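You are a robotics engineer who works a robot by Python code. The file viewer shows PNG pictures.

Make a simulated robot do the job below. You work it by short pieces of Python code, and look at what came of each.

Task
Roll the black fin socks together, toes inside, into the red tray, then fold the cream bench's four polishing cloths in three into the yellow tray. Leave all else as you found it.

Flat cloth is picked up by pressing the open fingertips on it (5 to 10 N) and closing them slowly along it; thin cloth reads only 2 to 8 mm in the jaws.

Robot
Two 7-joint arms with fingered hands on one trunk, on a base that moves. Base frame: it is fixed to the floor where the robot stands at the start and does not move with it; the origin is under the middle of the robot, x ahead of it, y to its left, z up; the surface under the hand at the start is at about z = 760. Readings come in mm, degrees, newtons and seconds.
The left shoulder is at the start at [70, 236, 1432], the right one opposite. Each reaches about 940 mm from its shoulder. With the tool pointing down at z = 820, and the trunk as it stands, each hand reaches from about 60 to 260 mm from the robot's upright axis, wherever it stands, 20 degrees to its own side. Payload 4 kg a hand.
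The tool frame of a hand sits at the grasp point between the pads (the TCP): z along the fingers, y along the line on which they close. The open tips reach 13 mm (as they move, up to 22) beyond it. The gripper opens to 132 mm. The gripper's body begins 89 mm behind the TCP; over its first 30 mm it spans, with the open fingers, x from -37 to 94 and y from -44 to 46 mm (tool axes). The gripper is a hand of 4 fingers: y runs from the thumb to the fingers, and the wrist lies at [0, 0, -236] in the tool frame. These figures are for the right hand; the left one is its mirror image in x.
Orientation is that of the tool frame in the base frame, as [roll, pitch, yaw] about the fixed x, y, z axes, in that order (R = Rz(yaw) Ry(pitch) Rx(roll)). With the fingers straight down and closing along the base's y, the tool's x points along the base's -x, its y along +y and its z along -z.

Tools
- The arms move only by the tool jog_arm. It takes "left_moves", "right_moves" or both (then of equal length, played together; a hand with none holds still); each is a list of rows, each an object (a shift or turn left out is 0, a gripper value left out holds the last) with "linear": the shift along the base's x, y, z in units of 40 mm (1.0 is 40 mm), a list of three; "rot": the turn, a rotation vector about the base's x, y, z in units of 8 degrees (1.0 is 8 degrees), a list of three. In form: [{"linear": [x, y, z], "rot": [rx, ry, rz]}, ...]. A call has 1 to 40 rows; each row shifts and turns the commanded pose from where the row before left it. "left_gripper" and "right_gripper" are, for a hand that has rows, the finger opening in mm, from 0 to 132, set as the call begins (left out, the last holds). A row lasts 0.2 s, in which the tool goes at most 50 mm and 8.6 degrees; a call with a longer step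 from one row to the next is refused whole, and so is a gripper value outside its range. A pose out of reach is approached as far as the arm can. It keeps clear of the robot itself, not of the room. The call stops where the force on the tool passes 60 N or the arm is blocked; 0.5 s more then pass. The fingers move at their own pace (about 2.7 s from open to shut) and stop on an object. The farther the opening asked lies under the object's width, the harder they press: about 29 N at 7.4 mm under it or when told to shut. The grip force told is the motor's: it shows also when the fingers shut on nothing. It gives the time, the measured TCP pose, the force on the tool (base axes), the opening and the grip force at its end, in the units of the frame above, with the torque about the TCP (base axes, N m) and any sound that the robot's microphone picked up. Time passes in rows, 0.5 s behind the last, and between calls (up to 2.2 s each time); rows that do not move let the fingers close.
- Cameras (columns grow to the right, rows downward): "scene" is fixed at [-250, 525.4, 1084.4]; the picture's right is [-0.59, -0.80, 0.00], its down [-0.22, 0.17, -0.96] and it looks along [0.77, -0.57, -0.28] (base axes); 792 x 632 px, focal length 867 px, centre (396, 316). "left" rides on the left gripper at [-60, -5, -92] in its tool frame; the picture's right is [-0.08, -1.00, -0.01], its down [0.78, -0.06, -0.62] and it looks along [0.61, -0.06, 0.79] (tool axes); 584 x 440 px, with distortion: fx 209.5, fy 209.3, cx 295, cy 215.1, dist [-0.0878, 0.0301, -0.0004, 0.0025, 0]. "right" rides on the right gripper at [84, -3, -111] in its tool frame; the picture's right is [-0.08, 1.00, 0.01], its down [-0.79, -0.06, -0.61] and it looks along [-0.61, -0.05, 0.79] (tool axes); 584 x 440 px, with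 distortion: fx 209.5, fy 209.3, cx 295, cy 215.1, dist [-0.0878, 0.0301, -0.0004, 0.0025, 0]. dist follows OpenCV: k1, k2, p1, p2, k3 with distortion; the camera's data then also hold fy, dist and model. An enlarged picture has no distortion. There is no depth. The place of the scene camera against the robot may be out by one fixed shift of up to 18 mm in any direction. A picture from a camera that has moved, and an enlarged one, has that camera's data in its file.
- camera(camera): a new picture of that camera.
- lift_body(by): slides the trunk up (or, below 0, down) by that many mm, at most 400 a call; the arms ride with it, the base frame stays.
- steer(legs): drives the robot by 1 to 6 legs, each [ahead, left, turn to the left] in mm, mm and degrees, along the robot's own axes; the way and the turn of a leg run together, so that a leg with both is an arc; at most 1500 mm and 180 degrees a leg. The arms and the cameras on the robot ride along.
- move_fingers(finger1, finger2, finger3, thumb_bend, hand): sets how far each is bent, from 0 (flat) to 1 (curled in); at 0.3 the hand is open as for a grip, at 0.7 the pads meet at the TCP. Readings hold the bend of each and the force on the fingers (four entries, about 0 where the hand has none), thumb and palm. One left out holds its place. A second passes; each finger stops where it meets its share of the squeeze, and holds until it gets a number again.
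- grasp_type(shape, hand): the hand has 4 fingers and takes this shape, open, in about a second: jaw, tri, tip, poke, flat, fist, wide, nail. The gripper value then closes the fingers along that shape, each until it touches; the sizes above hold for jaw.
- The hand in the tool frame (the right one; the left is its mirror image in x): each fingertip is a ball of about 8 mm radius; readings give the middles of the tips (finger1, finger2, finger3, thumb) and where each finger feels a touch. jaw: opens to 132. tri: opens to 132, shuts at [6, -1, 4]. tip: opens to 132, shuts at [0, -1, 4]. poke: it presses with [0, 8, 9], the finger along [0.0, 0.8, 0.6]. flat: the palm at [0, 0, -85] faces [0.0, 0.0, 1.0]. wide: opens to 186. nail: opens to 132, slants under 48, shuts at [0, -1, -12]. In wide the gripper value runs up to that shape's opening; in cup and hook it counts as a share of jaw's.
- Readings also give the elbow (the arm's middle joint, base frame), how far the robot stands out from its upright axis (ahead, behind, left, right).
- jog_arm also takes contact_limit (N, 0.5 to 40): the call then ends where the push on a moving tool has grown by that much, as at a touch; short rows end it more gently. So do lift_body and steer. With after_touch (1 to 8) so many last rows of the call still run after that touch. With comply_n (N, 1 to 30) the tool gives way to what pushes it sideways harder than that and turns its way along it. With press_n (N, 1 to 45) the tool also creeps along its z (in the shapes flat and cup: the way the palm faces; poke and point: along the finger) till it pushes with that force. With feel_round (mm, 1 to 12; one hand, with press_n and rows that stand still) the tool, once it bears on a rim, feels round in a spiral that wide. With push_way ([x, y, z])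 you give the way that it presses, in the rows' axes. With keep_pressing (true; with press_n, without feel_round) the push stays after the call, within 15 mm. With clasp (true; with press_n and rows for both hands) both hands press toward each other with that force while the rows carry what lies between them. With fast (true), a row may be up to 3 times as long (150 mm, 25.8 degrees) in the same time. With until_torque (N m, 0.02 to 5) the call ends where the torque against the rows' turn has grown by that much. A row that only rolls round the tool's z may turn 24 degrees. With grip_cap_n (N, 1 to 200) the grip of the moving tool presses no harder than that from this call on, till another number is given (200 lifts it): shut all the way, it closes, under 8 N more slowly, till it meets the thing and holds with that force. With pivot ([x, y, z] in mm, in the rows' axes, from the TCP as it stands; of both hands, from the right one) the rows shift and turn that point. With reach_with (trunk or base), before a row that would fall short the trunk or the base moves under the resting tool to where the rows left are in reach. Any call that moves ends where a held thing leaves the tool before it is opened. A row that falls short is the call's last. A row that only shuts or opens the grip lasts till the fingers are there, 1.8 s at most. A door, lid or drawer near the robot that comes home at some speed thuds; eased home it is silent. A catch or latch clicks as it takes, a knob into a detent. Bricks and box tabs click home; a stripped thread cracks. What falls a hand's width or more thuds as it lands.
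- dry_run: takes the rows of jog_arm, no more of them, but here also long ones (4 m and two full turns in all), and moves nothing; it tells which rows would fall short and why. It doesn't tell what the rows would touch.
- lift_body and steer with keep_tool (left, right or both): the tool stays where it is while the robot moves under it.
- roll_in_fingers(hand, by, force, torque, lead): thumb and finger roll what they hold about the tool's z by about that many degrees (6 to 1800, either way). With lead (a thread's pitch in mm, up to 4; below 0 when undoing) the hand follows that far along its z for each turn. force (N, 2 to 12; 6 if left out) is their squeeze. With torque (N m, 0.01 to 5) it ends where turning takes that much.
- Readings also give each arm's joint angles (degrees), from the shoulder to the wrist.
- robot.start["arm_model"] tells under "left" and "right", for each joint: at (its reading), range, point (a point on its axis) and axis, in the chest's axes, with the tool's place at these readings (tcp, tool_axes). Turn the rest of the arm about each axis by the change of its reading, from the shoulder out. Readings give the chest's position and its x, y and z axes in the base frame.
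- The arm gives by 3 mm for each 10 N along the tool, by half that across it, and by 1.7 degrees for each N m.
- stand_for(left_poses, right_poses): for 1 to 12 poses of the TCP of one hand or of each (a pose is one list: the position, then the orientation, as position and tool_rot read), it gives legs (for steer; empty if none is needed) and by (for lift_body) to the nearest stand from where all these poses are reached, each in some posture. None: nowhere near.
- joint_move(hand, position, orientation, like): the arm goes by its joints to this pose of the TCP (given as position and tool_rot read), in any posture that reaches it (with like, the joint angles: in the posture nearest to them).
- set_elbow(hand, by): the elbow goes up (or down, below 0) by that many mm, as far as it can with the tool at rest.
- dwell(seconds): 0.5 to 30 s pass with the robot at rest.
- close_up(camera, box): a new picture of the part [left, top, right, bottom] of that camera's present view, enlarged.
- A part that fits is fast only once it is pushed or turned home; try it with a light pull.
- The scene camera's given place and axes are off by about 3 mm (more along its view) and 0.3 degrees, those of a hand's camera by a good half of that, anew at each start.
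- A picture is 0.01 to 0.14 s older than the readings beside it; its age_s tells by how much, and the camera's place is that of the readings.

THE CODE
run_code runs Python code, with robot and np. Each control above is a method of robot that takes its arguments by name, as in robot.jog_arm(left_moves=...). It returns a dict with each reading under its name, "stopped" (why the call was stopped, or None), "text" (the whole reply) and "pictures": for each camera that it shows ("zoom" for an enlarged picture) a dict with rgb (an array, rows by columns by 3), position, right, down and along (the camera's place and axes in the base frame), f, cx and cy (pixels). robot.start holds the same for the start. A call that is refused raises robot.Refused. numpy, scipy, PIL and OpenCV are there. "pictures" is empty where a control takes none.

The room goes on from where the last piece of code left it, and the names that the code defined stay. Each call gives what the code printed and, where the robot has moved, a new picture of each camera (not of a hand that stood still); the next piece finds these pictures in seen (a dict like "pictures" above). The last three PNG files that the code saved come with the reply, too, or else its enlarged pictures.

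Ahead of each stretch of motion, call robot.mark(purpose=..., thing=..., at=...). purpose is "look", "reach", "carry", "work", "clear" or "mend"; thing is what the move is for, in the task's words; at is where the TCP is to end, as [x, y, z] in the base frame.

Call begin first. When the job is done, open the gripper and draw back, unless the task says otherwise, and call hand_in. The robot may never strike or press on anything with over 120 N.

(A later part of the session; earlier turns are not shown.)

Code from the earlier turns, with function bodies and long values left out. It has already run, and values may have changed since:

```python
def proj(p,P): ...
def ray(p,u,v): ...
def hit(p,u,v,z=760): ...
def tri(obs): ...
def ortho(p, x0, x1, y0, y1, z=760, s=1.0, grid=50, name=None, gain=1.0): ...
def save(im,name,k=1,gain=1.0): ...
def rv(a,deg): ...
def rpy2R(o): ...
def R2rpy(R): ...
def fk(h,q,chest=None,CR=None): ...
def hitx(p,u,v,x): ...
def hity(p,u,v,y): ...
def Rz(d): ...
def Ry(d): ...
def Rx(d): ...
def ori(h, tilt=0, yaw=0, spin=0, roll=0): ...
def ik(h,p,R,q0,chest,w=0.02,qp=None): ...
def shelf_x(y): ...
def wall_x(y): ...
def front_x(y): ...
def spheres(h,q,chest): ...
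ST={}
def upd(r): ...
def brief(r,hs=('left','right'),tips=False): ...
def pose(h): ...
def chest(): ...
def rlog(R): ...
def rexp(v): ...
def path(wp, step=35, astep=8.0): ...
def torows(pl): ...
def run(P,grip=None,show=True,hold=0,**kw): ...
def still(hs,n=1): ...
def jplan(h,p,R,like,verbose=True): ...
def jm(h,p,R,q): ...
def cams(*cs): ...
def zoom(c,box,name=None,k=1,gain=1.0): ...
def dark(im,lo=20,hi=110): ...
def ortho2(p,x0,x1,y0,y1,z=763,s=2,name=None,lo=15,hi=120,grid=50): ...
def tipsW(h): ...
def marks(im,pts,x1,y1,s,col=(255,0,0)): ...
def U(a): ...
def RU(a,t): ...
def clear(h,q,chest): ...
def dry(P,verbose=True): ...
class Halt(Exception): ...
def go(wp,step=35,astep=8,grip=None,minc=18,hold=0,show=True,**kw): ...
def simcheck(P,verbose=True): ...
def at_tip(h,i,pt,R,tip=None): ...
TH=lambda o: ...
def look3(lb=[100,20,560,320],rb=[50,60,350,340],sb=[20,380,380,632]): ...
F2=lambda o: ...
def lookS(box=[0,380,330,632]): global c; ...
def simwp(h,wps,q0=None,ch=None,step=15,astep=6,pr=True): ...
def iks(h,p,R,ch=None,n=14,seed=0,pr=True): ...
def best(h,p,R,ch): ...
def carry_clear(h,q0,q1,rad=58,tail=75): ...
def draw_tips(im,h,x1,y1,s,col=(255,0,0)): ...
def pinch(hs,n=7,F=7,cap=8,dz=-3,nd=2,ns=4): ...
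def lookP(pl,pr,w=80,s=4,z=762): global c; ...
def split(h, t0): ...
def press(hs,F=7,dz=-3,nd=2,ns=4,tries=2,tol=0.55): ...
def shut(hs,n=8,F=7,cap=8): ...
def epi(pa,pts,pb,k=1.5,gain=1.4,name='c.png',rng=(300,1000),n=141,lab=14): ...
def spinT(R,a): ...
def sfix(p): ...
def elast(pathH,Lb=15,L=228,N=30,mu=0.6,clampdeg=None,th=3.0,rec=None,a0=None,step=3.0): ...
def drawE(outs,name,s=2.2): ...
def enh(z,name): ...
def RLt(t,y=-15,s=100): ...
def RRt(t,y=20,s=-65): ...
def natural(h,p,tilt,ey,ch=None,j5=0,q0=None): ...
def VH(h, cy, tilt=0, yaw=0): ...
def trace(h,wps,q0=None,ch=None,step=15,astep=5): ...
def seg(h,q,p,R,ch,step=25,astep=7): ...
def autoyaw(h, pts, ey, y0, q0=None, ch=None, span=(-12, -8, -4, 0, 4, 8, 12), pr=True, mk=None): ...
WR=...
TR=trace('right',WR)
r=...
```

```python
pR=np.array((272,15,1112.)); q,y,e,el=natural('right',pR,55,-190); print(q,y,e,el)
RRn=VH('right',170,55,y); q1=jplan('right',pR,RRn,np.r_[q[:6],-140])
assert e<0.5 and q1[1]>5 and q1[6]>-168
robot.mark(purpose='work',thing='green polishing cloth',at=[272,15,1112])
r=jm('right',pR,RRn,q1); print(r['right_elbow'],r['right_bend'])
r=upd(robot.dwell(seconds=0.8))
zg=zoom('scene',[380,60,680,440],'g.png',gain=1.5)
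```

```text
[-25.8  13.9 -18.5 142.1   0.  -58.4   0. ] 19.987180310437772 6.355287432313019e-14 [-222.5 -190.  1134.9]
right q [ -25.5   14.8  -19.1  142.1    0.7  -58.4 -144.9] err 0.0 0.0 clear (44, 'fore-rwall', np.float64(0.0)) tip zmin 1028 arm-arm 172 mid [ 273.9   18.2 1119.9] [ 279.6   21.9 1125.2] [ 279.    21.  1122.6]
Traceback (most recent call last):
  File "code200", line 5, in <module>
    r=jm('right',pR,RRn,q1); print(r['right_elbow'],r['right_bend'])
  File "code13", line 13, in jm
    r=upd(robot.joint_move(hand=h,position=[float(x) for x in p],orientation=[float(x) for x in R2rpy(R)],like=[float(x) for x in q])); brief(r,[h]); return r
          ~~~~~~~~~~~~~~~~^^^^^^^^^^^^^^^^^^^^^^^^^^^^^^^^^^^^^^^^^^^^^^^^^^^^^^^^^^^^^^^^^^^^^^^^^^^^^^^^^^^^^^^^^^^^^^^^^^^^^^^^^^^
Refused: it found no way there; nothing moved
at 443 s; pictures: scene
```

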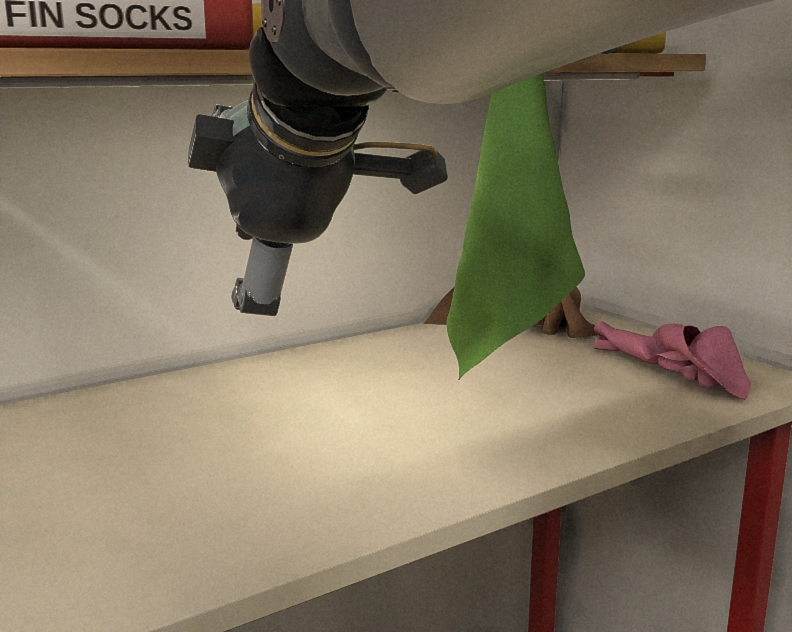

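```python
done=False
for pR,t,cy in (((290,15,1108),56,165),((295,15,1105),60,155),((295,10,1100),60,140)):
    pR=np.array(pR,float); q,y,e,el=natural('right',pR,t,-195); RRn=VH('right',cy,t,y); q1=jplan('right',pR,RRn,np.r_[q[:6],-135])
    q0=np.array(ST['right_joint angles'])
    mx=0
    for s in np.linspace(0,1,11):
        tt,TR_,_,_=fk('right',q0+(q1-q0)*s,chest())
        for f in ST['right_fingertips']:
            P=tt+TR_@np.array(f); mx=max(mx,P[0])
    print('max tip x',round(mx))
    try:
        r=jm('right',pR,RRn,q1); done=True; break
    except robot.Refused as ex: print('refused',ex)
if done:
    print(r['right_elbow'],r['right_bend']); r=upd(robot.dwell(seconds=0.8))
    zg=zoom('scene',[380,60,680,440],'g.png',gain=1.5)
```

```text
right q [ -22.6   15.6  -19.4  139.3    0.6  -57.  -138.4] err 0.0 0.0 clear (44, 'fore-rwall', np.float64(0.0)) tip zmin 1025 arm-arm 172 mid [ 278.5   17.7 1119.3] [ 288.7   21.4 1123.7] [ 292.5   20.7 1119.9]
max tip x 301
refused it found no way there; nothing moved
right q [ -25.2   13.8  -17.4  137.6   -0.8  -49.5 -129.9] err 0.0 0.0 clear (44, 'fore-rwall', np.float64(0.0)) tip zmin 1025 arm-arm 172 mid [ 281.2   15.3 1119.8] [ 293.5   18.  1124. ] [ 298.3   18.1 1119.1]
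max tip x 301
refused it found no way there; nothing moved
right q [ -26.6   11.3  -15.1  137.1   -2.9  -48.5 -116.4] err 0.0 0.0 clear (44, 'fore-rwall', np.float64(0.0)) tip zmin 1035 arm-arm 172 mid [ 282.4   14.8 1120. ] [ 295.2   16.3 1123.6] [ 299.7   14.8 1116.9]
max tip x 301
refused it found no way there; nothing moved
at 446 s; pictures: scene
```

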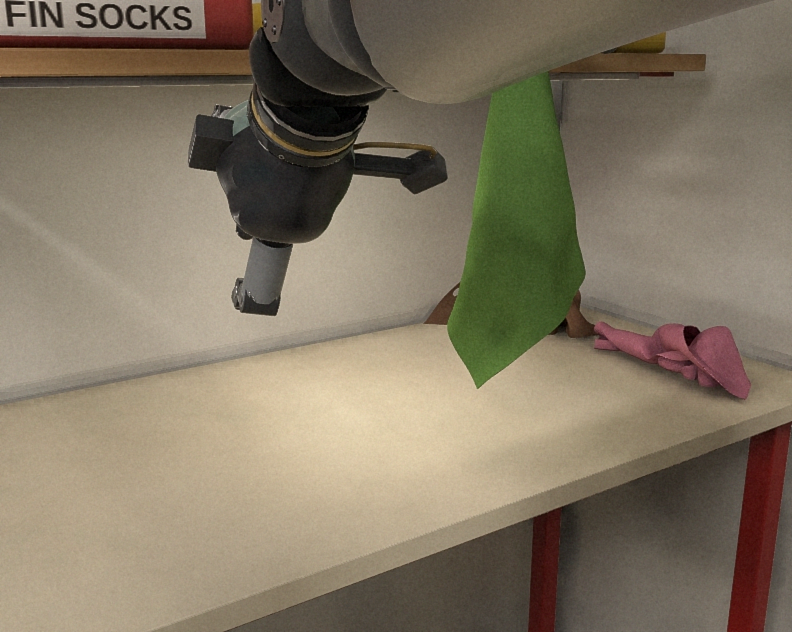

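```python
for t in (56,64):
  for ey in (-200,):
    print('tilt',t)
    WR=autoyaw('right',[((275,14,1106),70,t),((285,18,1107),100,t),((290,20,1108),130,t),((292,22,1108),160,t)],ey,10,span=(-4,-2,-1,0,1,2,4,6))
```

```text
tilt 56
right [ 275.   14. 1106.] tilt 56 yaw 8 [-12.  19. -49. 139.  64. -52. -90.] err 0.0 elbow y -221 -204 -204 (66, 'fore-rwall')
right [ 285.   18. 1107.] tilt 56 yaw 7 [  -9.   18.  -51.  137.   68.  -53. -123.] err 0.0 elbow y -203 -198 -198 (72, 'fore-rwall')
right [ 290.   20. 1108.] tilt 56 yaw 7 [  -6.   19.  -54.  137.   71.  -54. -152.] err 0.0 elbow y -204 -199 -204 (66, 'fore-rwall')
right [ 292.   22. 1108.] tilt 56 yaw 11 [  -2.   27.  -56.  137.   63.  -58. -166.] err 0.0 elbow y -252 -214 -252 (18, 'fore-rwall')
tilt 64
right [ 275.   14. 1106.] tilt 64 yaw 6 [-15.  23. -52. 137.  59. -39. -82.] err 0.0 elbow y -229 -220 -229 (41, 'fore-rwall')
right [ 285.   18. 1107.] tilt 64 yaw 2 [ -12.   18.  -54.  134.   67.  -38. -121.] err 0.0 elbow y -222 -198 -198 (72, 'fore-rwall')
right [ 290.   20. 1108.] tilt 64 yaw 2 [  -9.   18.  -56.  133.   69.  -39. -151.] err 0.0 elbow y -202 -199 -202 (68, 'fore-rwall')
right [ 292.   22. 1108.] tilt 64 yaw 6 [  -7.   24.  -58.  134.   65.  -42. -170.] err 0.0 elbow y -236 -211 -236 (34, 'fore-rwall')
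at 446 s; pictures: none, as the robot has not moved
```

```python
WR=autoyaw('right',[((275,14,1106),70,57),((283,18,1107),100,58),((288,20,1108),128,58)],-195,10,span=(-4,-2,-1,0,1,2,4,6))
r=go({'right':WR},step=20,astep=7,minc=12,hold=5); print(r['right_elbow'],r['right_bend'])
zg=zoom('scene',[380,60,680,440],'g.png',gain=1.5)
```

```text
right [ 275.   14. 1106.] tilt 57 yaw 6 [-13.  17. -50. 138.  66. -49. -94.] err 0.0 elbow y -217 -192 -192 (78, 'fore-rwall')
right [ 283.   18. 1107.] tilt 58 yaw 5 [ -10.   17.  -52.  137.   69.  -48. -124.] err 0.0 elbow y -192 -191 -192 (78, 'fore-rwall')
right [ 288.   20. 1108.] tilt 58 yaw 5 [  -8.   17.  -54.  136.   71.  -49. -152.] err 0.0 elbow y -196 -193 -196 (74, 'fore-rwall')
right rows 14 end q [  -8.   17.  -54.  136.   71.  -49. -152.] maxerr 0.0 min clear (52, 'fore-rwall', 1)
right p [288.1, 20.1, 1107.8] o [-138.7, 45.4, -123.9] F [-0.2, -1.6, 0.3] open 75.8 g 0.1 q [-8.1, 17.6, -53.7, 136.2, 70.2, -48.8, -151.7] ff [0.0, 0.0, 0.0, 0.0, 0.0, 0.1]
t 449.4 chest [-169.8, 119.5, 1454.1] base [-168.6, 118.2, -0.2]
[-130.9, -196.9, 1115.9] [0.01, 0.64, 0.01, 0.85]
at 450 s; pictures: scene, right, g.png
```

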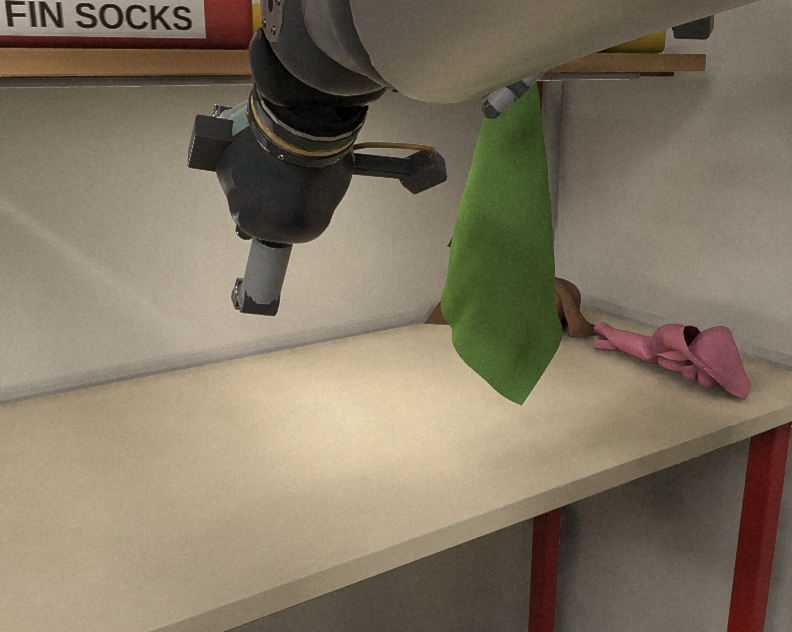

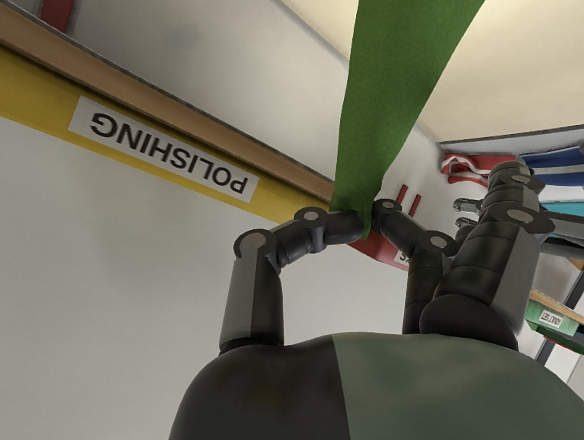

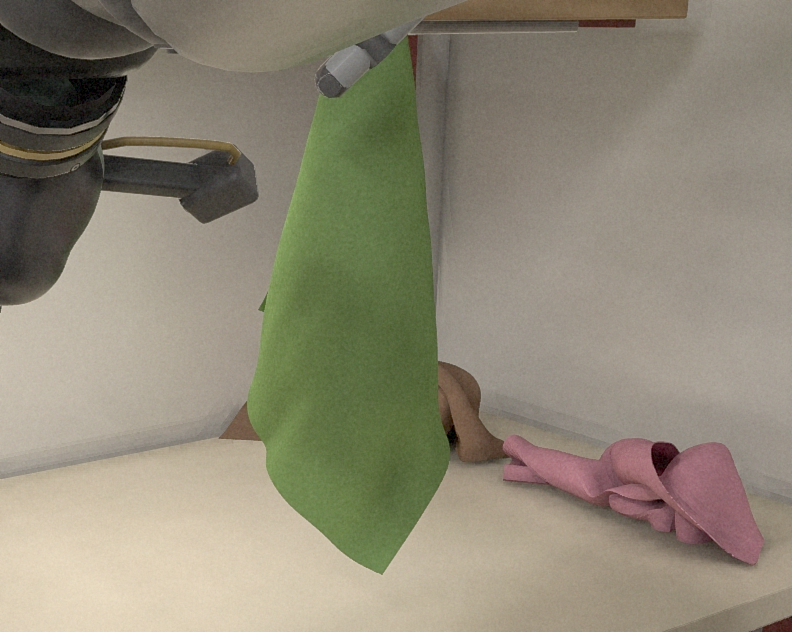

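```python
T=np.array(ST['right_fingertips']); print(T,np.linalg.norm(T[1]-T[3]))
z=zoom('right',[290,160,430,270],'r.png',gain=1.6); zg=zoom('scene',[380,60,680,440],'g.png',gain=1.5)
S=sfix(seen['scene']); print([hitx(S,449,246,x).round() for x in (300,340,380)])
WR=autoyaw('right',[((280,15,1107),90,57),((272,8,1106),45,56),((266,2,1105),0,55),((262,-5,1105),-50,55)],-190,5,span=(-2,0,2,4,6))
```

```text
[[ 23.8 103.3 -13. ]
 [  0.2  20.9  -1.2]
 [-23.3 101.9 -12.9]
 [  0.7  14.7 -19.6]] 19.422924599555035
[array([300.,  67., 938.]), array([340.,  33., 927.]), array([380.,  -0., 916.])]
right [ 280.   15. 1107.] tilt 57 yaw 5 [ -11.   16.  -51.  137.   69.  -49. -116.] err 0.0 elbow y -195 -186 -186 (84, 'fore-rwall')
right [ 272.    8. 1106.] tilt 56 yaw 7 [-15.  17. -47. 140.  63. -51. -67.] err 0.0 elbow y -195 -186 -195 (75, 'fore-rwall')
right [ 266.    2. 1105.] tilt 55 yaw 7 [-18.  15. -44. 141.  60. -52. -24.] err 0.0 elbow y -193 -183 -183 (87, 'fore-rwall')
right [ 262.   -5. 1105.] tilt 55 yaw 9 [-22.  17. -39. 142.  50. -53.  35.] err 0.0 elbow y -200 -184 -200 (70, 'fore-rwall')
at 450 s; pictures: r.png, g.png
```

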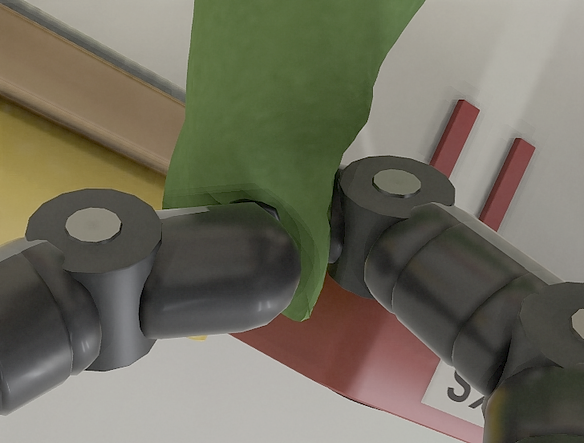

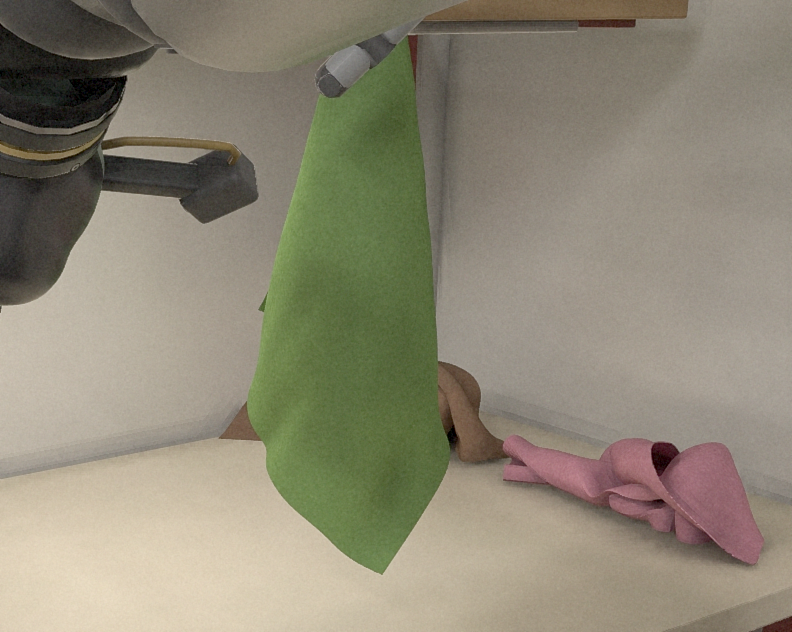

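```python
robot.mark(purpose='mend',thing='green polishing cloth',at=[262,-5,1105])
r=go({'right':WR},step=20,astep=8.3,minc=12,hold=6); print(r['right_elbow'],r['right_bend'],r['right_fingertips'])
zg=zoom('scene',[380,60,680,440],'g.png',gain=1.5)
```

```text
right rows 24 end q [-22.  17. -39. 142.  50. -53.  35.] maxerr 0.0 min clear (70, 'fore-rwall', 24)
right p [261.6, -5.6, 1104.4] o [143.8, -44.5, 55.4] F [0.1, 0.3, 0.3] open 75.2 g 0.1 q [-10.8, 27.7, -52.4, 142.3, 65.1, -54.5, 37.1] ff [0.0, 0.1, 0.1, 0.0, 0.0, 0.0]
t 455.6 chest [-169.6, 119.2, 1452.4] base [-168.6, 118.2, -0.2]
[-142.0, -255.0, 1135.9] [0.01, 0.64, 0.01, 0.86] [[23.8, 103.3, -13.0], [0.2, 20.9, -1.2], [-23.3, 101.9, -12.9], [-0.1, 15.5, -20.1]]
at 456 s; pictures: scene, right, g.png
```

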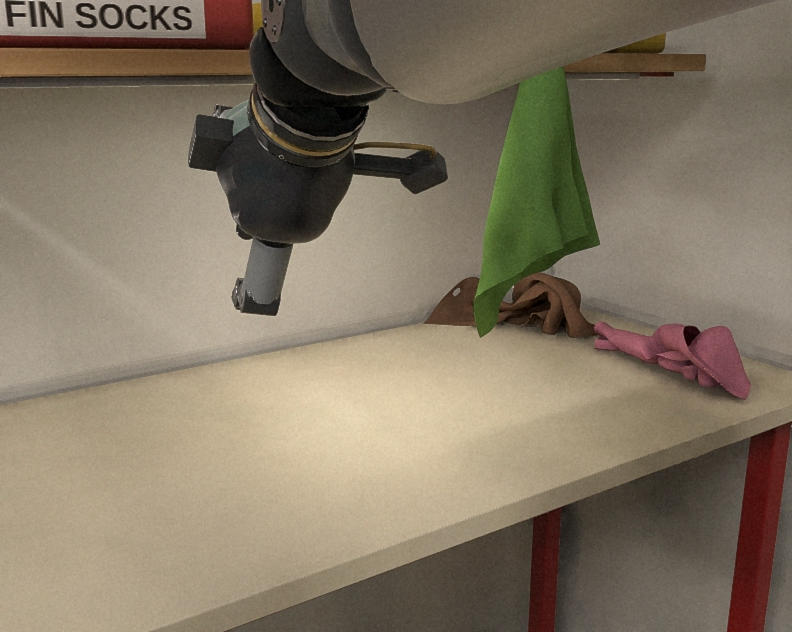

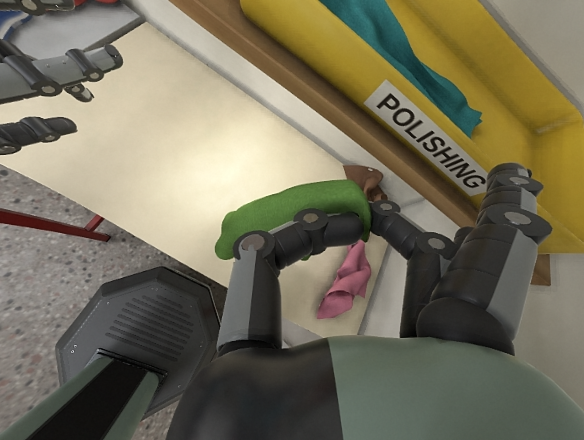

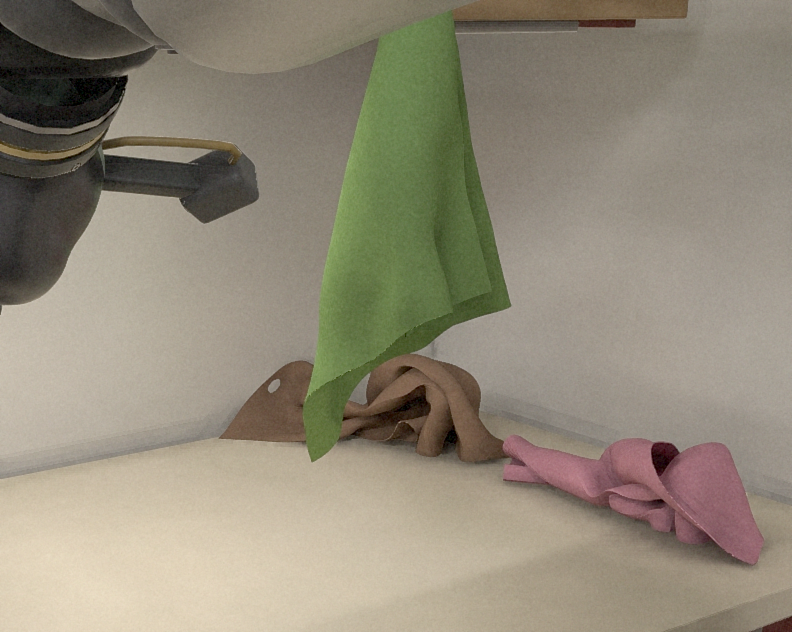

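```python
zr=zoom('right',[190,160,390,310],'r.png',k=1.3,gain=1.6); zg=zoom('scene',[460,170,620,350],'g.png',gain=1.6)
p,R=pose('right'); H=p+R@[0,18,-10]; print('hold',H.round())
S=sfix(seen['scene'])
for n,(u,v),L in (('near',(585,236),215),('far',(599,245),215),('M',(482,337),305)):
    d=ray(S,u,v); o=S['position']-H; b=d@o; disc=b*b-(o@o-L*L)
    print(n,[(S['position']+d*(-b+s*np.sqrt(max(disc,0)))).round() for s in (-1,1)],round(disc))
```

```text
hold [ 261.  -21. 1118.]
near [array([140.,  81., 972.]), array([ 305., -107.,  926.])] 16200
far [array([139.,  68., 965.]), array([ 284., -104.,  921.])] 13124
M [array([138., 175., 919.]), array([354., -23., 827.])] 23494
at 457 s; pictures: r.png, g.png
```

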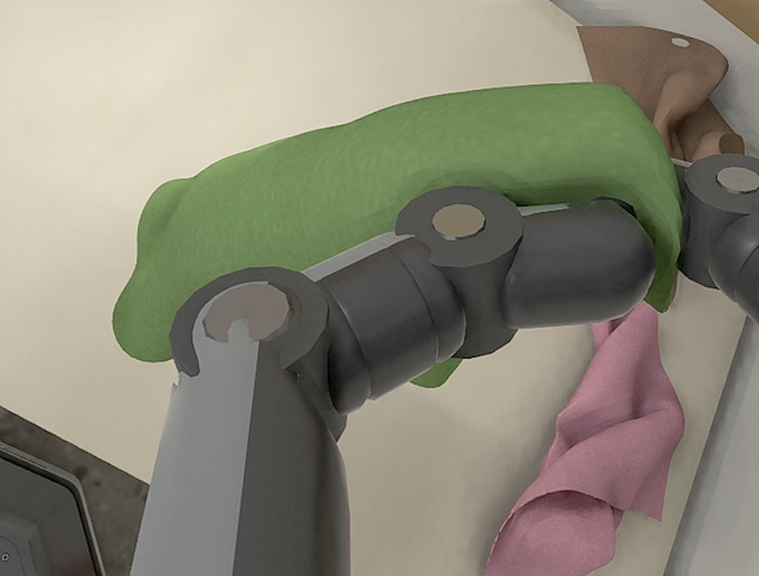

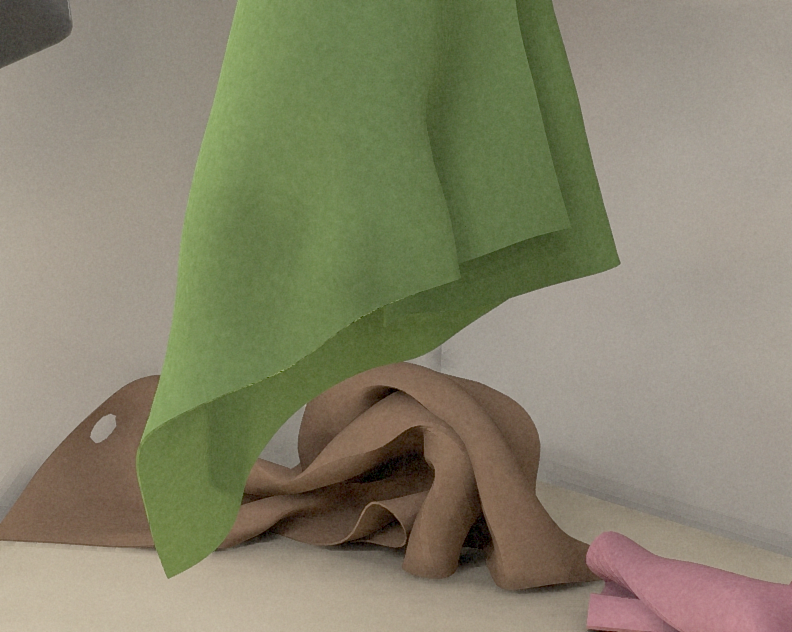

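```python
r=upd(robot.set_elbow(hand='right',by=-24)); brief(r,['right']); print(r['right_elbow'])
WR=autoyaw('right',[((260,-8,1105),-80,53),((258,-10,1105),-110,52)],-175,9,span=(-2,0,2,4,6,8))
r=go({'right':WR},step=20,astep=7,minc=12,hold=8); print(r['right_elbow'],r['right_bend'],r['right_fingertips'])
zg=zoom('scene',[380,60,680,440],'g.png',gain=1.5)
```

```text
right p [261.6, -5.5, 1104.4] o [143.8, -44.5, 55.4] F [-0.2, 0.3, 0.2] open 75.2 g 0.1 q [-10.8, 27.7, -52.4, 142.3, 65.1, -54.5, 37.1] ff [0.0, 0.0, 0.0, 0.0, 0.0, 0.0]
t 457.0 chest [-169.6, 119.1, 1452.4] base [-168.6, 118.2, -0.2]
[-142.0, -255.0, 1135.9]
right [ 260.   -8. 1105.] tilt 53 yaw 7 [-13.  20. -50. 142.  71. -56.  53.] err 0.0 elbow y -247 -213 -213 (57, 'fore-rwall')
right [ 258.  -10. 1105.] tilt 52 yaw 5 [-14.  14. -47. 143.  75. -55.  72.] err 0.0 elbow y -206 -178 -178 (92, 'fore-rwall')
right rows 10 end q [-14.  14. -47. 143.  75. -55.  72.] maxerr 0.0 min clear (22, 'fore-rwall', 1)
right hand would fall short: row 3, 4, 5, 6, 7, 8, 9, 10 (row 3: the arm would meet the robot's body; short by 1.0 mm and 6.0 degrees; another posture of the arm reaches the last pose; with reach_with the robot looks for a place from which the rows are in reac
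Traceback (most recent call last):
  File "code207", line 3, in <module>
    r=go({'right':WR},step=20,astep=7,minc=12,hold=8); print(r['right_elbow'],r['right_bend'],r['right_fingertips'])
  File "code32", line 42, in go
    if not dry(P): raise Halt('reach')
                   ^^^^^^^^^^^^^^^^^^^
Halt: reach
at 457 s; pictures: scene
```

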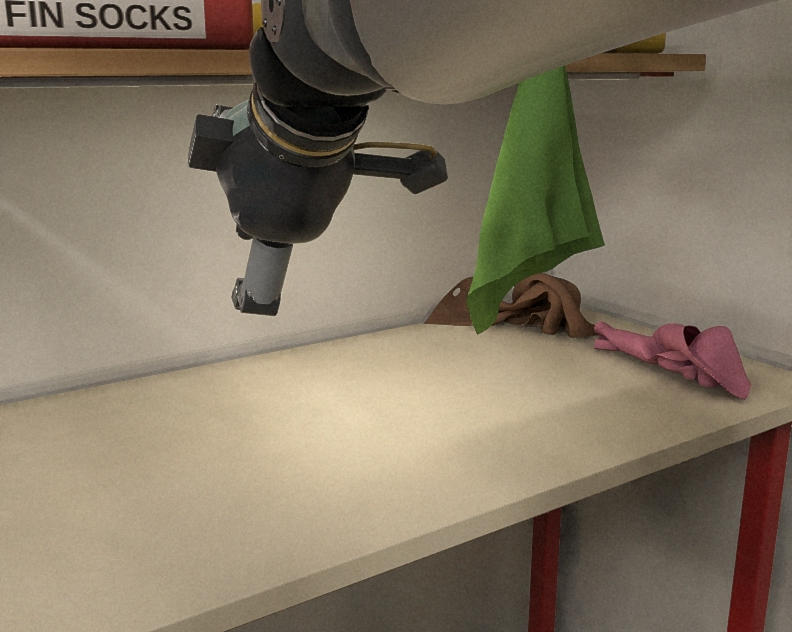

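```python
WR=autoyaw('right',[((280,-5,1085),-75,52),((292,-5,1078),-108,51)],-190,9,span=(-2,0,2,4,6,8))
r=go({'right':WR},step=20,astep=7,minc=12,hold=8); print(r['right_elbow'],r['right_bend'],r['right_fingertips'])
zg=zoom('scene',[380,60,680,440],'g.png',gain=1.5)
```

```text
right [ 280.   -5. 1085.] tilt 52 yaw 7 [-10.  23. -49. 137.  63. -58.  60.] err 0.0 elbow y -249 -231 -231 (39, 'fore-rwall')
right [ 292.   -5. 1078.] tilt 51 yaw 5 [-11.  17. -44. 135.  62. -58.  87.] err 0.0 elbow y -224 -195 -195 (75, 'fore-rwall')
right rows 9 end q [-11.  17. -44. 135.  62. -58.  87.] maxerr 0.0 min clear (20, 'fore-rwall', 1)
right p [291.7, -4.2, 1077.6] o [-154.5, -45.5, -29.1] F [-0.1, 0.1, -0.4] open 75.1 g 0.1 q [-11.0, 16.0, -44.0, 134.5, 63.1, -58.0, 85.6] ff [0.0, 0.1, 0.1, 0.0, 0.1, 0.0]
t 460.5 chest [-169.8, 119.5, 1453.5] base [-168.6, 118.2, -0.2]
[-144.1, -190.9, 1116.0] [0.01, 0.64, 0.01, 0.86] [[23.8, 103.3, -13.0], [0.2, 20.9, -1.2], [-23.3, 101.9, -12.9], [0.6, 15.8, -21.1]]
at 461 s; pictures: scene, right, g.png
```

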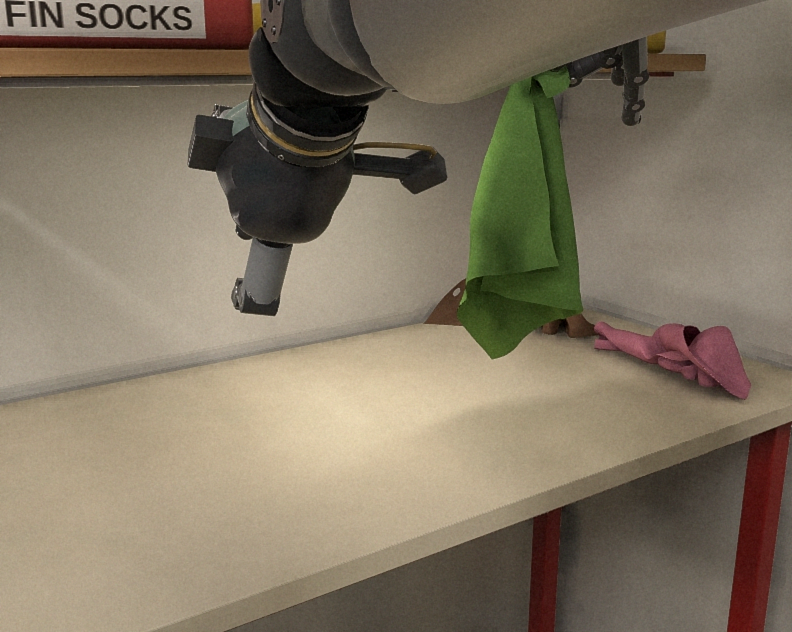

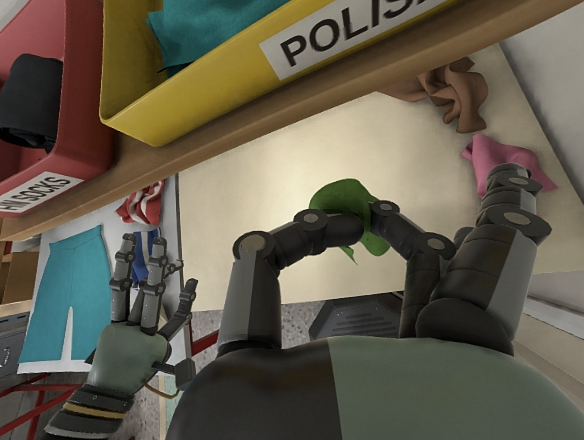

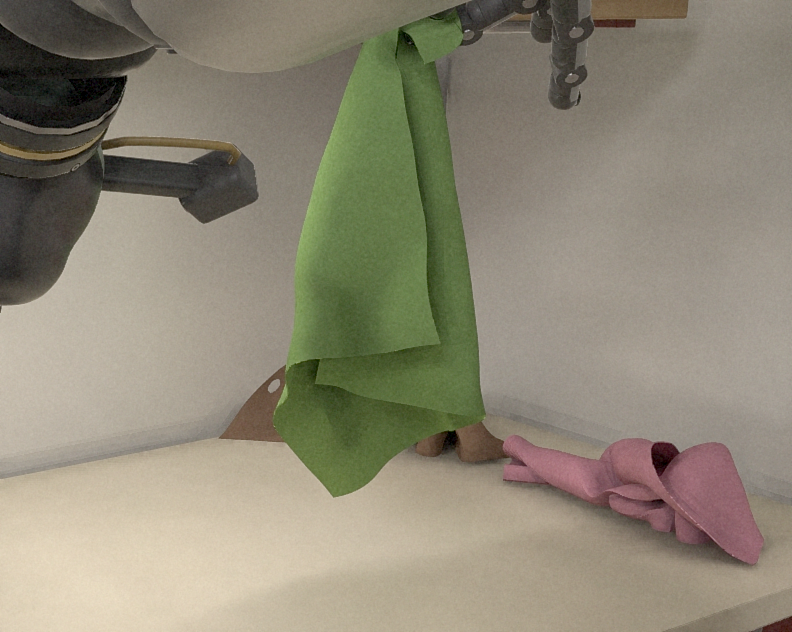

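```python
zr=zoom('right',[295,170,425,280],'r.png',k=1.3,gain=1.6); zg=zoom('scene',[440,200,620,370],'g.png',gain=1.6)
S=sfix(robot.camera(camera='scene')['pictures']['scene']); cR=robot.camera(camera='right')['pictures']['right']
print(tri([(S,557,267),(cR,356,265)]))
```

```text
(array([243.3,  -3. , 920.6]), [0.7471667375764995, 0.7471667375766283])
at 462 s; pictures: r.png, g.png
```

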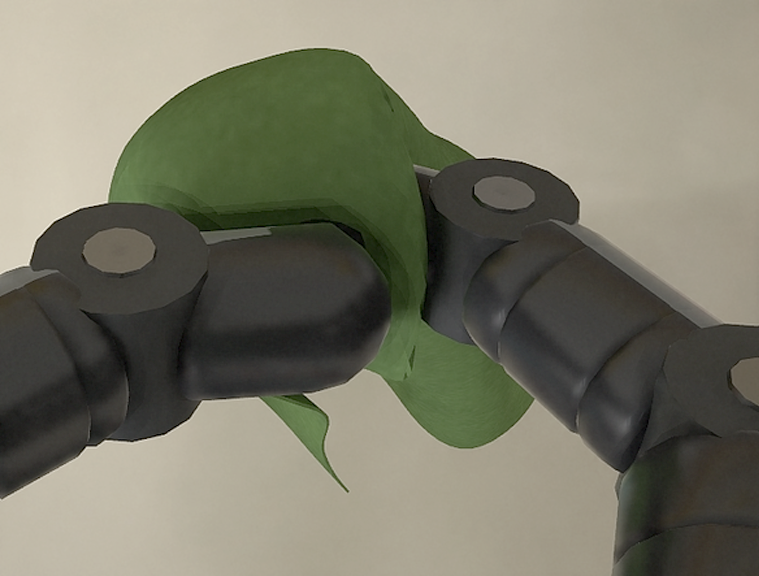

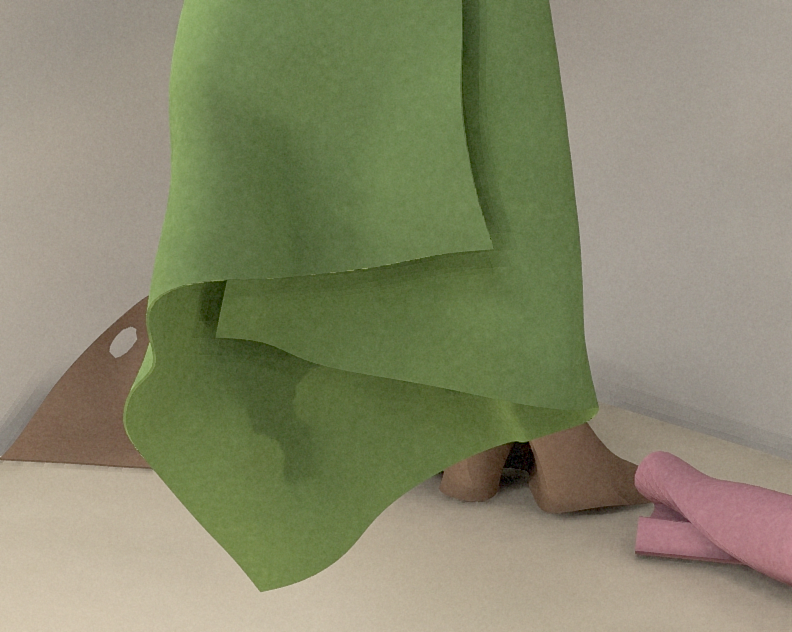

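```python
a=hit(zr,265/1.3,398/1.3,925); b=hit(zr,348/1.3,492/1.3,921); print(a,b,np.degrees(np.arctan2(*(b-a)[[1,0]])), 'inner',hit(zr,385/1.3,378/1.3,900),hit(zr,470/1.3,447/1.3,880))
WR=autoyaw('right',[((296,25,1080),-128,50),((300,55,1082),-148,50)],-190,5,span=(-2,0,2,4,6,8))
for tl in (55,65):
  for yw in (-20,-30,-40):
    print(tl,yw); simwp('left',[((205,135,945),ori('left',tl,yw)),((270,90,925),ori('left',tl,yw))])
```

```text
[271.5  12.  925. ] [243.7  -1.6 921. ] -153.794611103837 inner [270.4 -17.5 900. ] [247.  -33.4 880. ]
right [ 296.   25. 1080.] tilt 50 yaw 13 [-15.  13. -36. 134.  41. -62. 121.] err 0.0 elbow y -188 -176 -176 (94, 'fore-rwall')
right [ 300.   55. 1082.] tilt 50 yaw 17 [-17.   4. -33. 133.  35. -62. 139.] err 0.0 elbow y -163 -122 -122 (101, 'cam-tray')
55 -20
[205. 135. 945.] q [-43.  -9. -20. 117.   4. -24.  66.] err 0.0 (49, 'fore-scenecam') aa 120 elbow [-311.  290. 1183.]
[270.  90. 925.] q [-28.  -9. -26. 105.  12. -25.  69.] err 0.0 (127, 'cam-shelf') aa 93 elbow [-237.  287. 1140.]
55 -30
[205. 135. 945.] q [-41.  -9. -12. 118. -14. -29.  69.] err 0.0 (48, 'fore-scenecam') aa 125 elbow [-302.  294. 1175.]
[270.  90. 925.] q [-28.  -9. -18. 106.  -5. -30.  69.] err 0.0 (125, 'cam-shelf') aa 99 elbow [-233.  291. 1137.]
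55 -40
[205. 135. 945.] q [-37.  -9.  -3. 117. -33. -33.  74.] err 0.0 (47, 'fore-scenecam') aa 130 elbow [-282.  299. 1161.]
[270.  90. 925.] q [-25.  -9. -10. 106. -24. -34.  72.] err 0.0 (122, 'cam-shelf') aa 104 elbow [-217.  295. 1130.]
65 -20
[205. 135. 945.] q [-44.  -9. -16. 112.  -5.  -8.  69.] err 0.0 (47, 'fore-scenecam') aa 134 elbow [-316.  292. 1187.]
[270.  90. 925.] q [-30.  -9. -23. 101.   4. -10.  71.] err 0.0 (146, 'cam-shelf') aa 103 elbow [-247.  289. 1144.]
65 -30
[205. 135. 945.] q [-42.  -9.  -7. 113. -22. -13.  71.] err 0.0 (45, 'fore-scenecam') aa 141 elbow [-306.  297. 1178.]
[270.  90. 925.] q [-29.  -9. -14. 102. -13. -15.  71.] err 0.0 (143, 'cam-shelf') aa 110 elbow [-241.  293. 1140.]
65 -40
[205. 135. 945.] q [-37.  -5.  -3. 112. -35. -17.  76.] err 0.0 (44, 'fore-scenecam') aa 147 elbow [-285.  325. 1159.]
[270.  90. 925.] q [-26.  -9.  -6. 101. -30. -19.  72.] err 0.0 (125, 'fore-scenecam') aa 117 elbow [-222.  297. 1132.]
at 462 s; pictures: none, as the robot has not moved
```

```python
robot.mark(purpose='reach',thing='green polishing cloth',at=[262,112,925])
r=upd(robot.grasp_type(shape='jaw',hand='left'))
WR=autoyaw('right',[((296,35,1080),-132,50),((298,78,1082),-156,50)],-190,5,span=(0,2,4,6,8,10,12))
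WL=[((235,225,950),spinT(ori('left',56,-20),50)),((195,172,950),ori('left',62,-28))]
r=go({'right':WR,'left':WL},step=16,astep=8.4,minc=12,hold=5,grip={'left':34}); print(r['right_elbow'],r['left_elbow'],r['right_bend'])
zg=zoom('scene',[330,100,630,420],'g.png',gain=1.5)
```

```text
right [ 296.   35. 1080.] tilt 50 yaw 15 [-16.  11. -34. 134.  36. -62. 128.] err 0.0 elbow y -187 -164 -164 (102, 'cam-tray')
right [ 298.   78. 1082.] tilt 50 yaw 19 [-17.  -1. -34. 131.  37. -61. 142.] err 0.0 elbow y -146 -93 -93 (105, 'cam-tray')
right rows 12 end q [-17.  -1. -34. 131.  37. -61. 142.] maxerr 0.0 min clear (82, 'fore-rwall', 1)
left rows 12 end q [-44.  -5.  -6. 118. -21. -16.  75.] maxerr 0.0 min clear (47, 'fore-scenecam', 1)
right p [297.5, 78.3, 1082.3] o [-129.8, -3.8, -68.0] F [0.2, 0.1, -0.6] open 75.1 g 0.1 q [-16.3, 1.6, -35.5, 131.6, 37.8, -61.0, 144.7] ff [0.0, 0.0, 0.0, 0.0, 0.0, 0.0]
left p [194.7, 172.3, 950.5] o [-180.0, 61.7, 152.1] F [0.2, 0.3, 0.6] open 34.6 g 0.1 q [-44.5, -5.3, -6.3, 118.2, -20.2, -16.9, 75.0] ff [0.1, 0.1, 0.0, 0.0, 0.0, 0.0]
t 466.9 chest [-170.3, 119.4, 1453.4] base [-168.6, 118.2, -0.2]
[-175.1, -107.9, 1112.9] [-321.0, 319.2, 1184.8] [0.01, 0.64, 0.01, 0.86]
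at 467 s; pictures: scene, right, left, g.png
```

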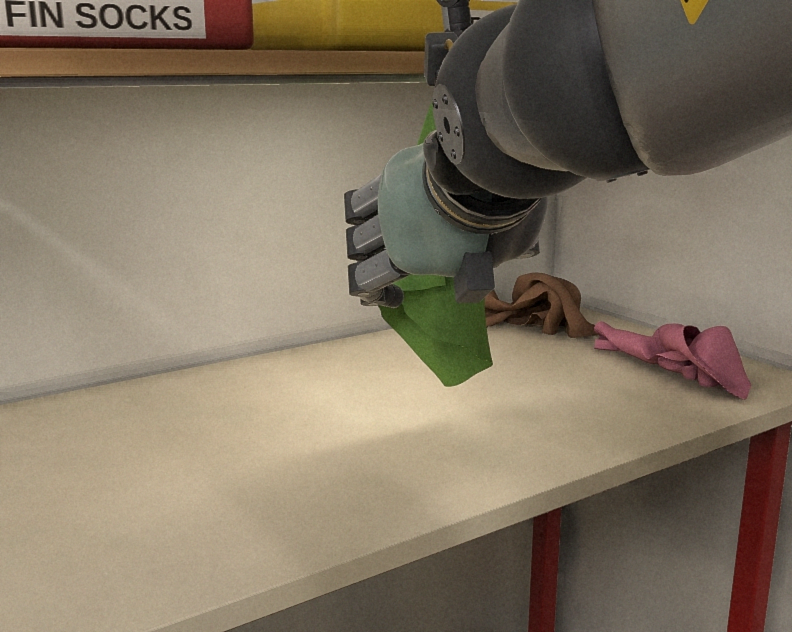

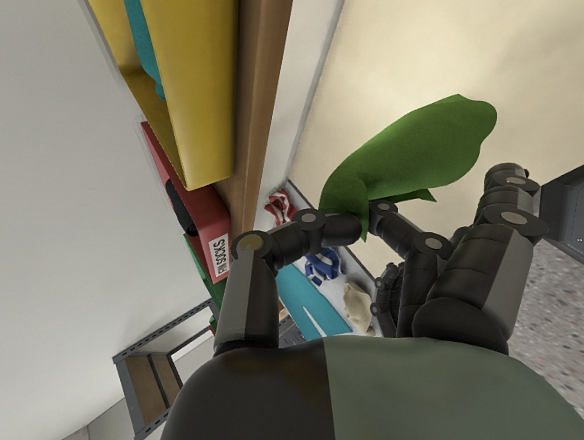

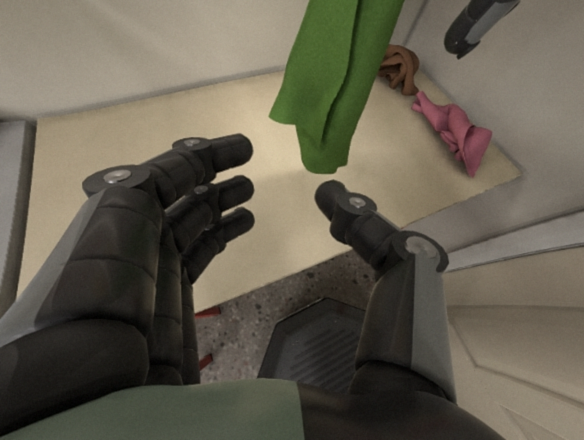

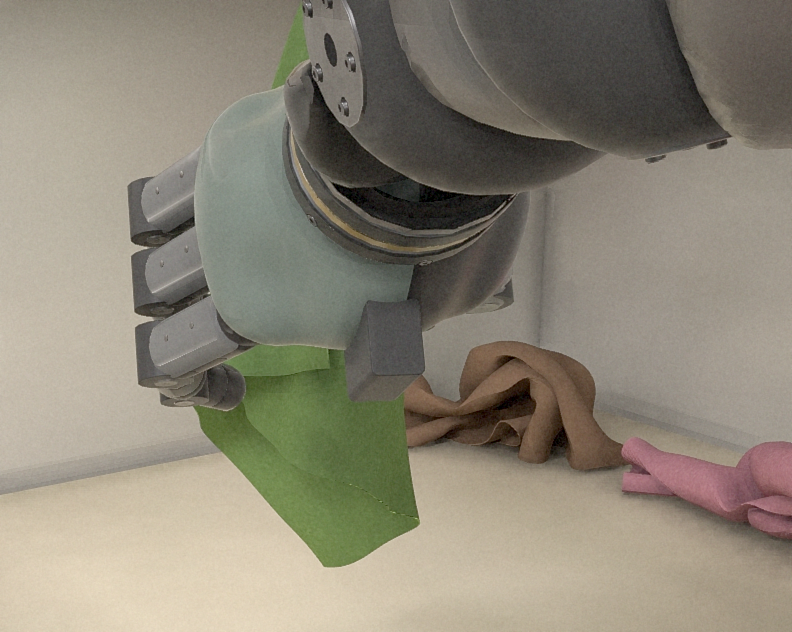

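```python
zl=zoom('left',[230,30,430,190],'l.png',k=1.3,gain=1.6); zr=zoom('right',[340,130,480,240],'r.png',k=1.3,gain=1.8); zg=zoom('scene',[370,250,500,390],'g.png',gain=1.6)
```

```text
at 470 s; pictures: l.png, r.png, g.png
```

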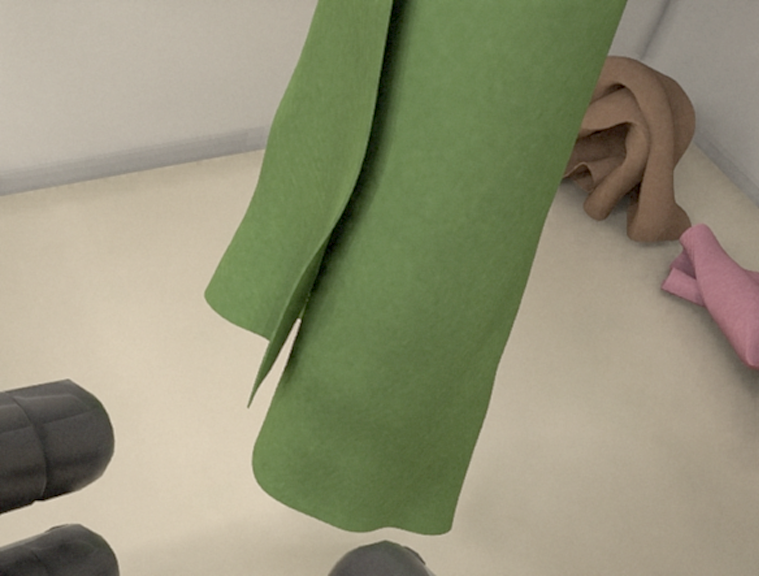

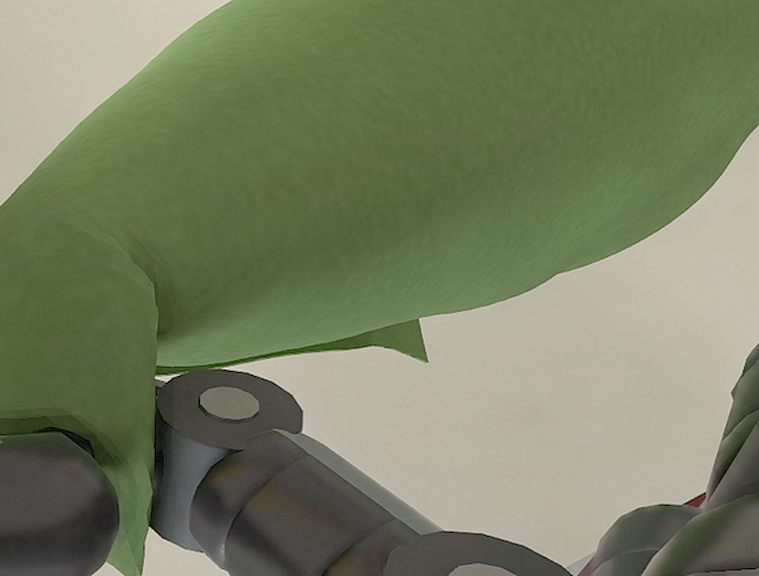

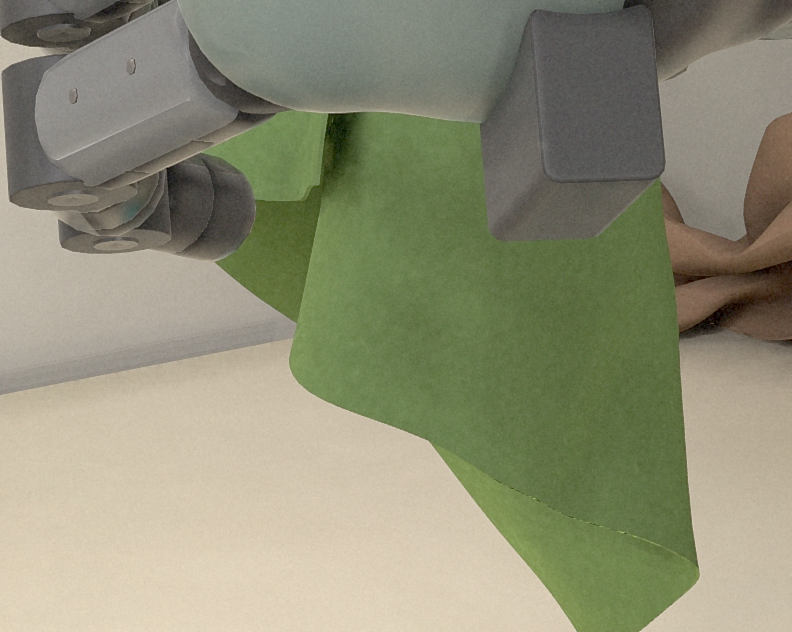

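```python
k=1.3; G=sfix(zg)
X,e=tri([(zl,248/k,407/k),(zr,428/k,363/k),(G,320,185)]); print('corner',X,e)
print(tri([(zl,248/k,407/k),(zr,428/k,363/k)]))
print('edge up',tri([(zl,325/k,245/k),(zr,375/k,346/k)]))
print('inner bend',tri([(zl,254/k,465/k),(G,291,368)]))
print('lower edge',hit(zl,272/k,340/k,X[2]),hit(zr,419/k,320/k,X[2]))
p,R=pose('left'); print('corner in tool',R.T@(X-p))
for i in range(3):
    z=zoom('left',[230,30,430,190]); m=(z['rgb'][...,1].astype(int)-z['rgb'][...,0]>15); ys,xs=np.nonzero(m); print(xs.mean().round(1),ys.mean().round(1))
```

```text
corner [265.1 126.1 912.3] [2.725435181026589, 1.7980417986357295, 2.7876674075188426]
(array([265.7, 126.6, 908.1]), [0.003086413647753404, 0.0030864136477080995])
edge up (array([272.4, 107.5, 946.5]), [1.1392663616734002, 1.139266361673428])
inner bend (array([269.8, 124.4, 880.2]), [3.7293779156042746, 3.7293779156042692])
lower edge [281.5 111.9 912.3] [273.9 117.1 912.3]
corner in tool [-6.1 -7.9 91.9]
310.2 176.2
308.3 172.8
310.3 176.7
at 471 s; pictures: 845_zoom.png, 846_zoom.png, 847_zoom.png
```

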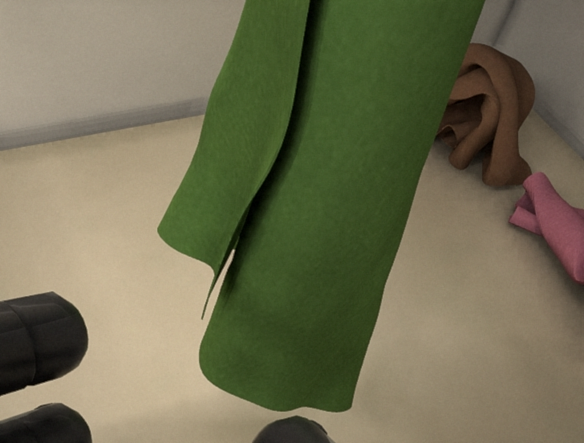

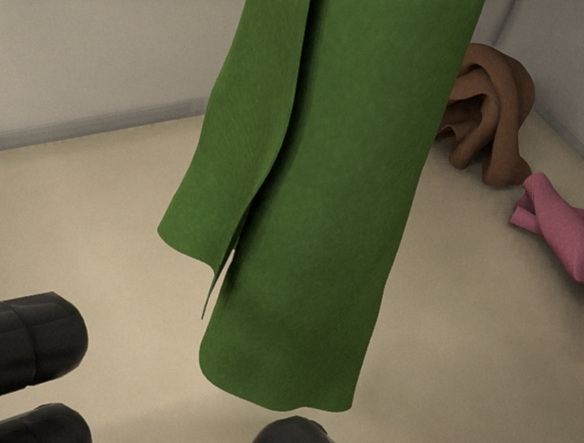

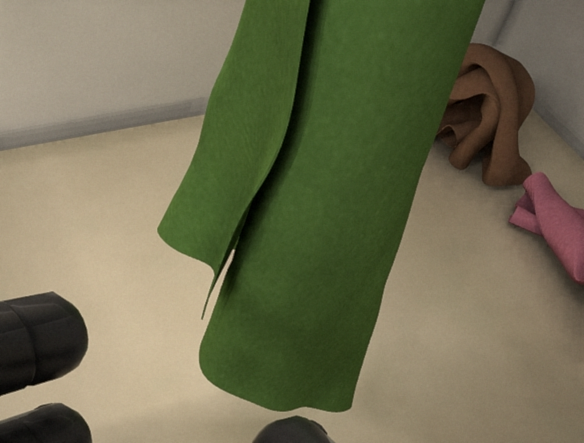

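```python
Rl=ori('left',64,-38)
r=go({'left':[((232,160,932),Rl),((262,136,924),Rl)]},step=14,minc=12,hold=1)
zl=zoom('left',[220,90,390,230],'l.png',k=1.3,gain=1.6); zr=zoom('right',[350,140,490,250],'r.png',k=1.3,gain=1.8)
print(tipsW('left').round(1))
```

```text
left rows 7 end q [-27.  -1.  -7. 105. -28. -17.  79.] maxerr 0.0 min clear (86, 'fore-scenecam', 4)
left p [262.7, 136.0, 923.4] o [-179.5, 64.2, 142.4] F [0.4, 0.4, 0.6] open 34.6 g 0.0 q [-27.5, -1.1, -6.9, 104.5, -28.0, -16.8, 79.5] ff [0.0, 0.0, 0.0, 0.0, 0.1, 0.0]
t 472.6 chest [-169.3, 119.7, 1453.6] base [-168.6, 118.2, -0.2]
[[289.7 147.  942.5]
 [282.  152.9 920.7]
 [273.9 158.3 900. ]
 [248.8 113.  921.8]]
at 473 s; pictures: scene, left, l.png, r.png
```

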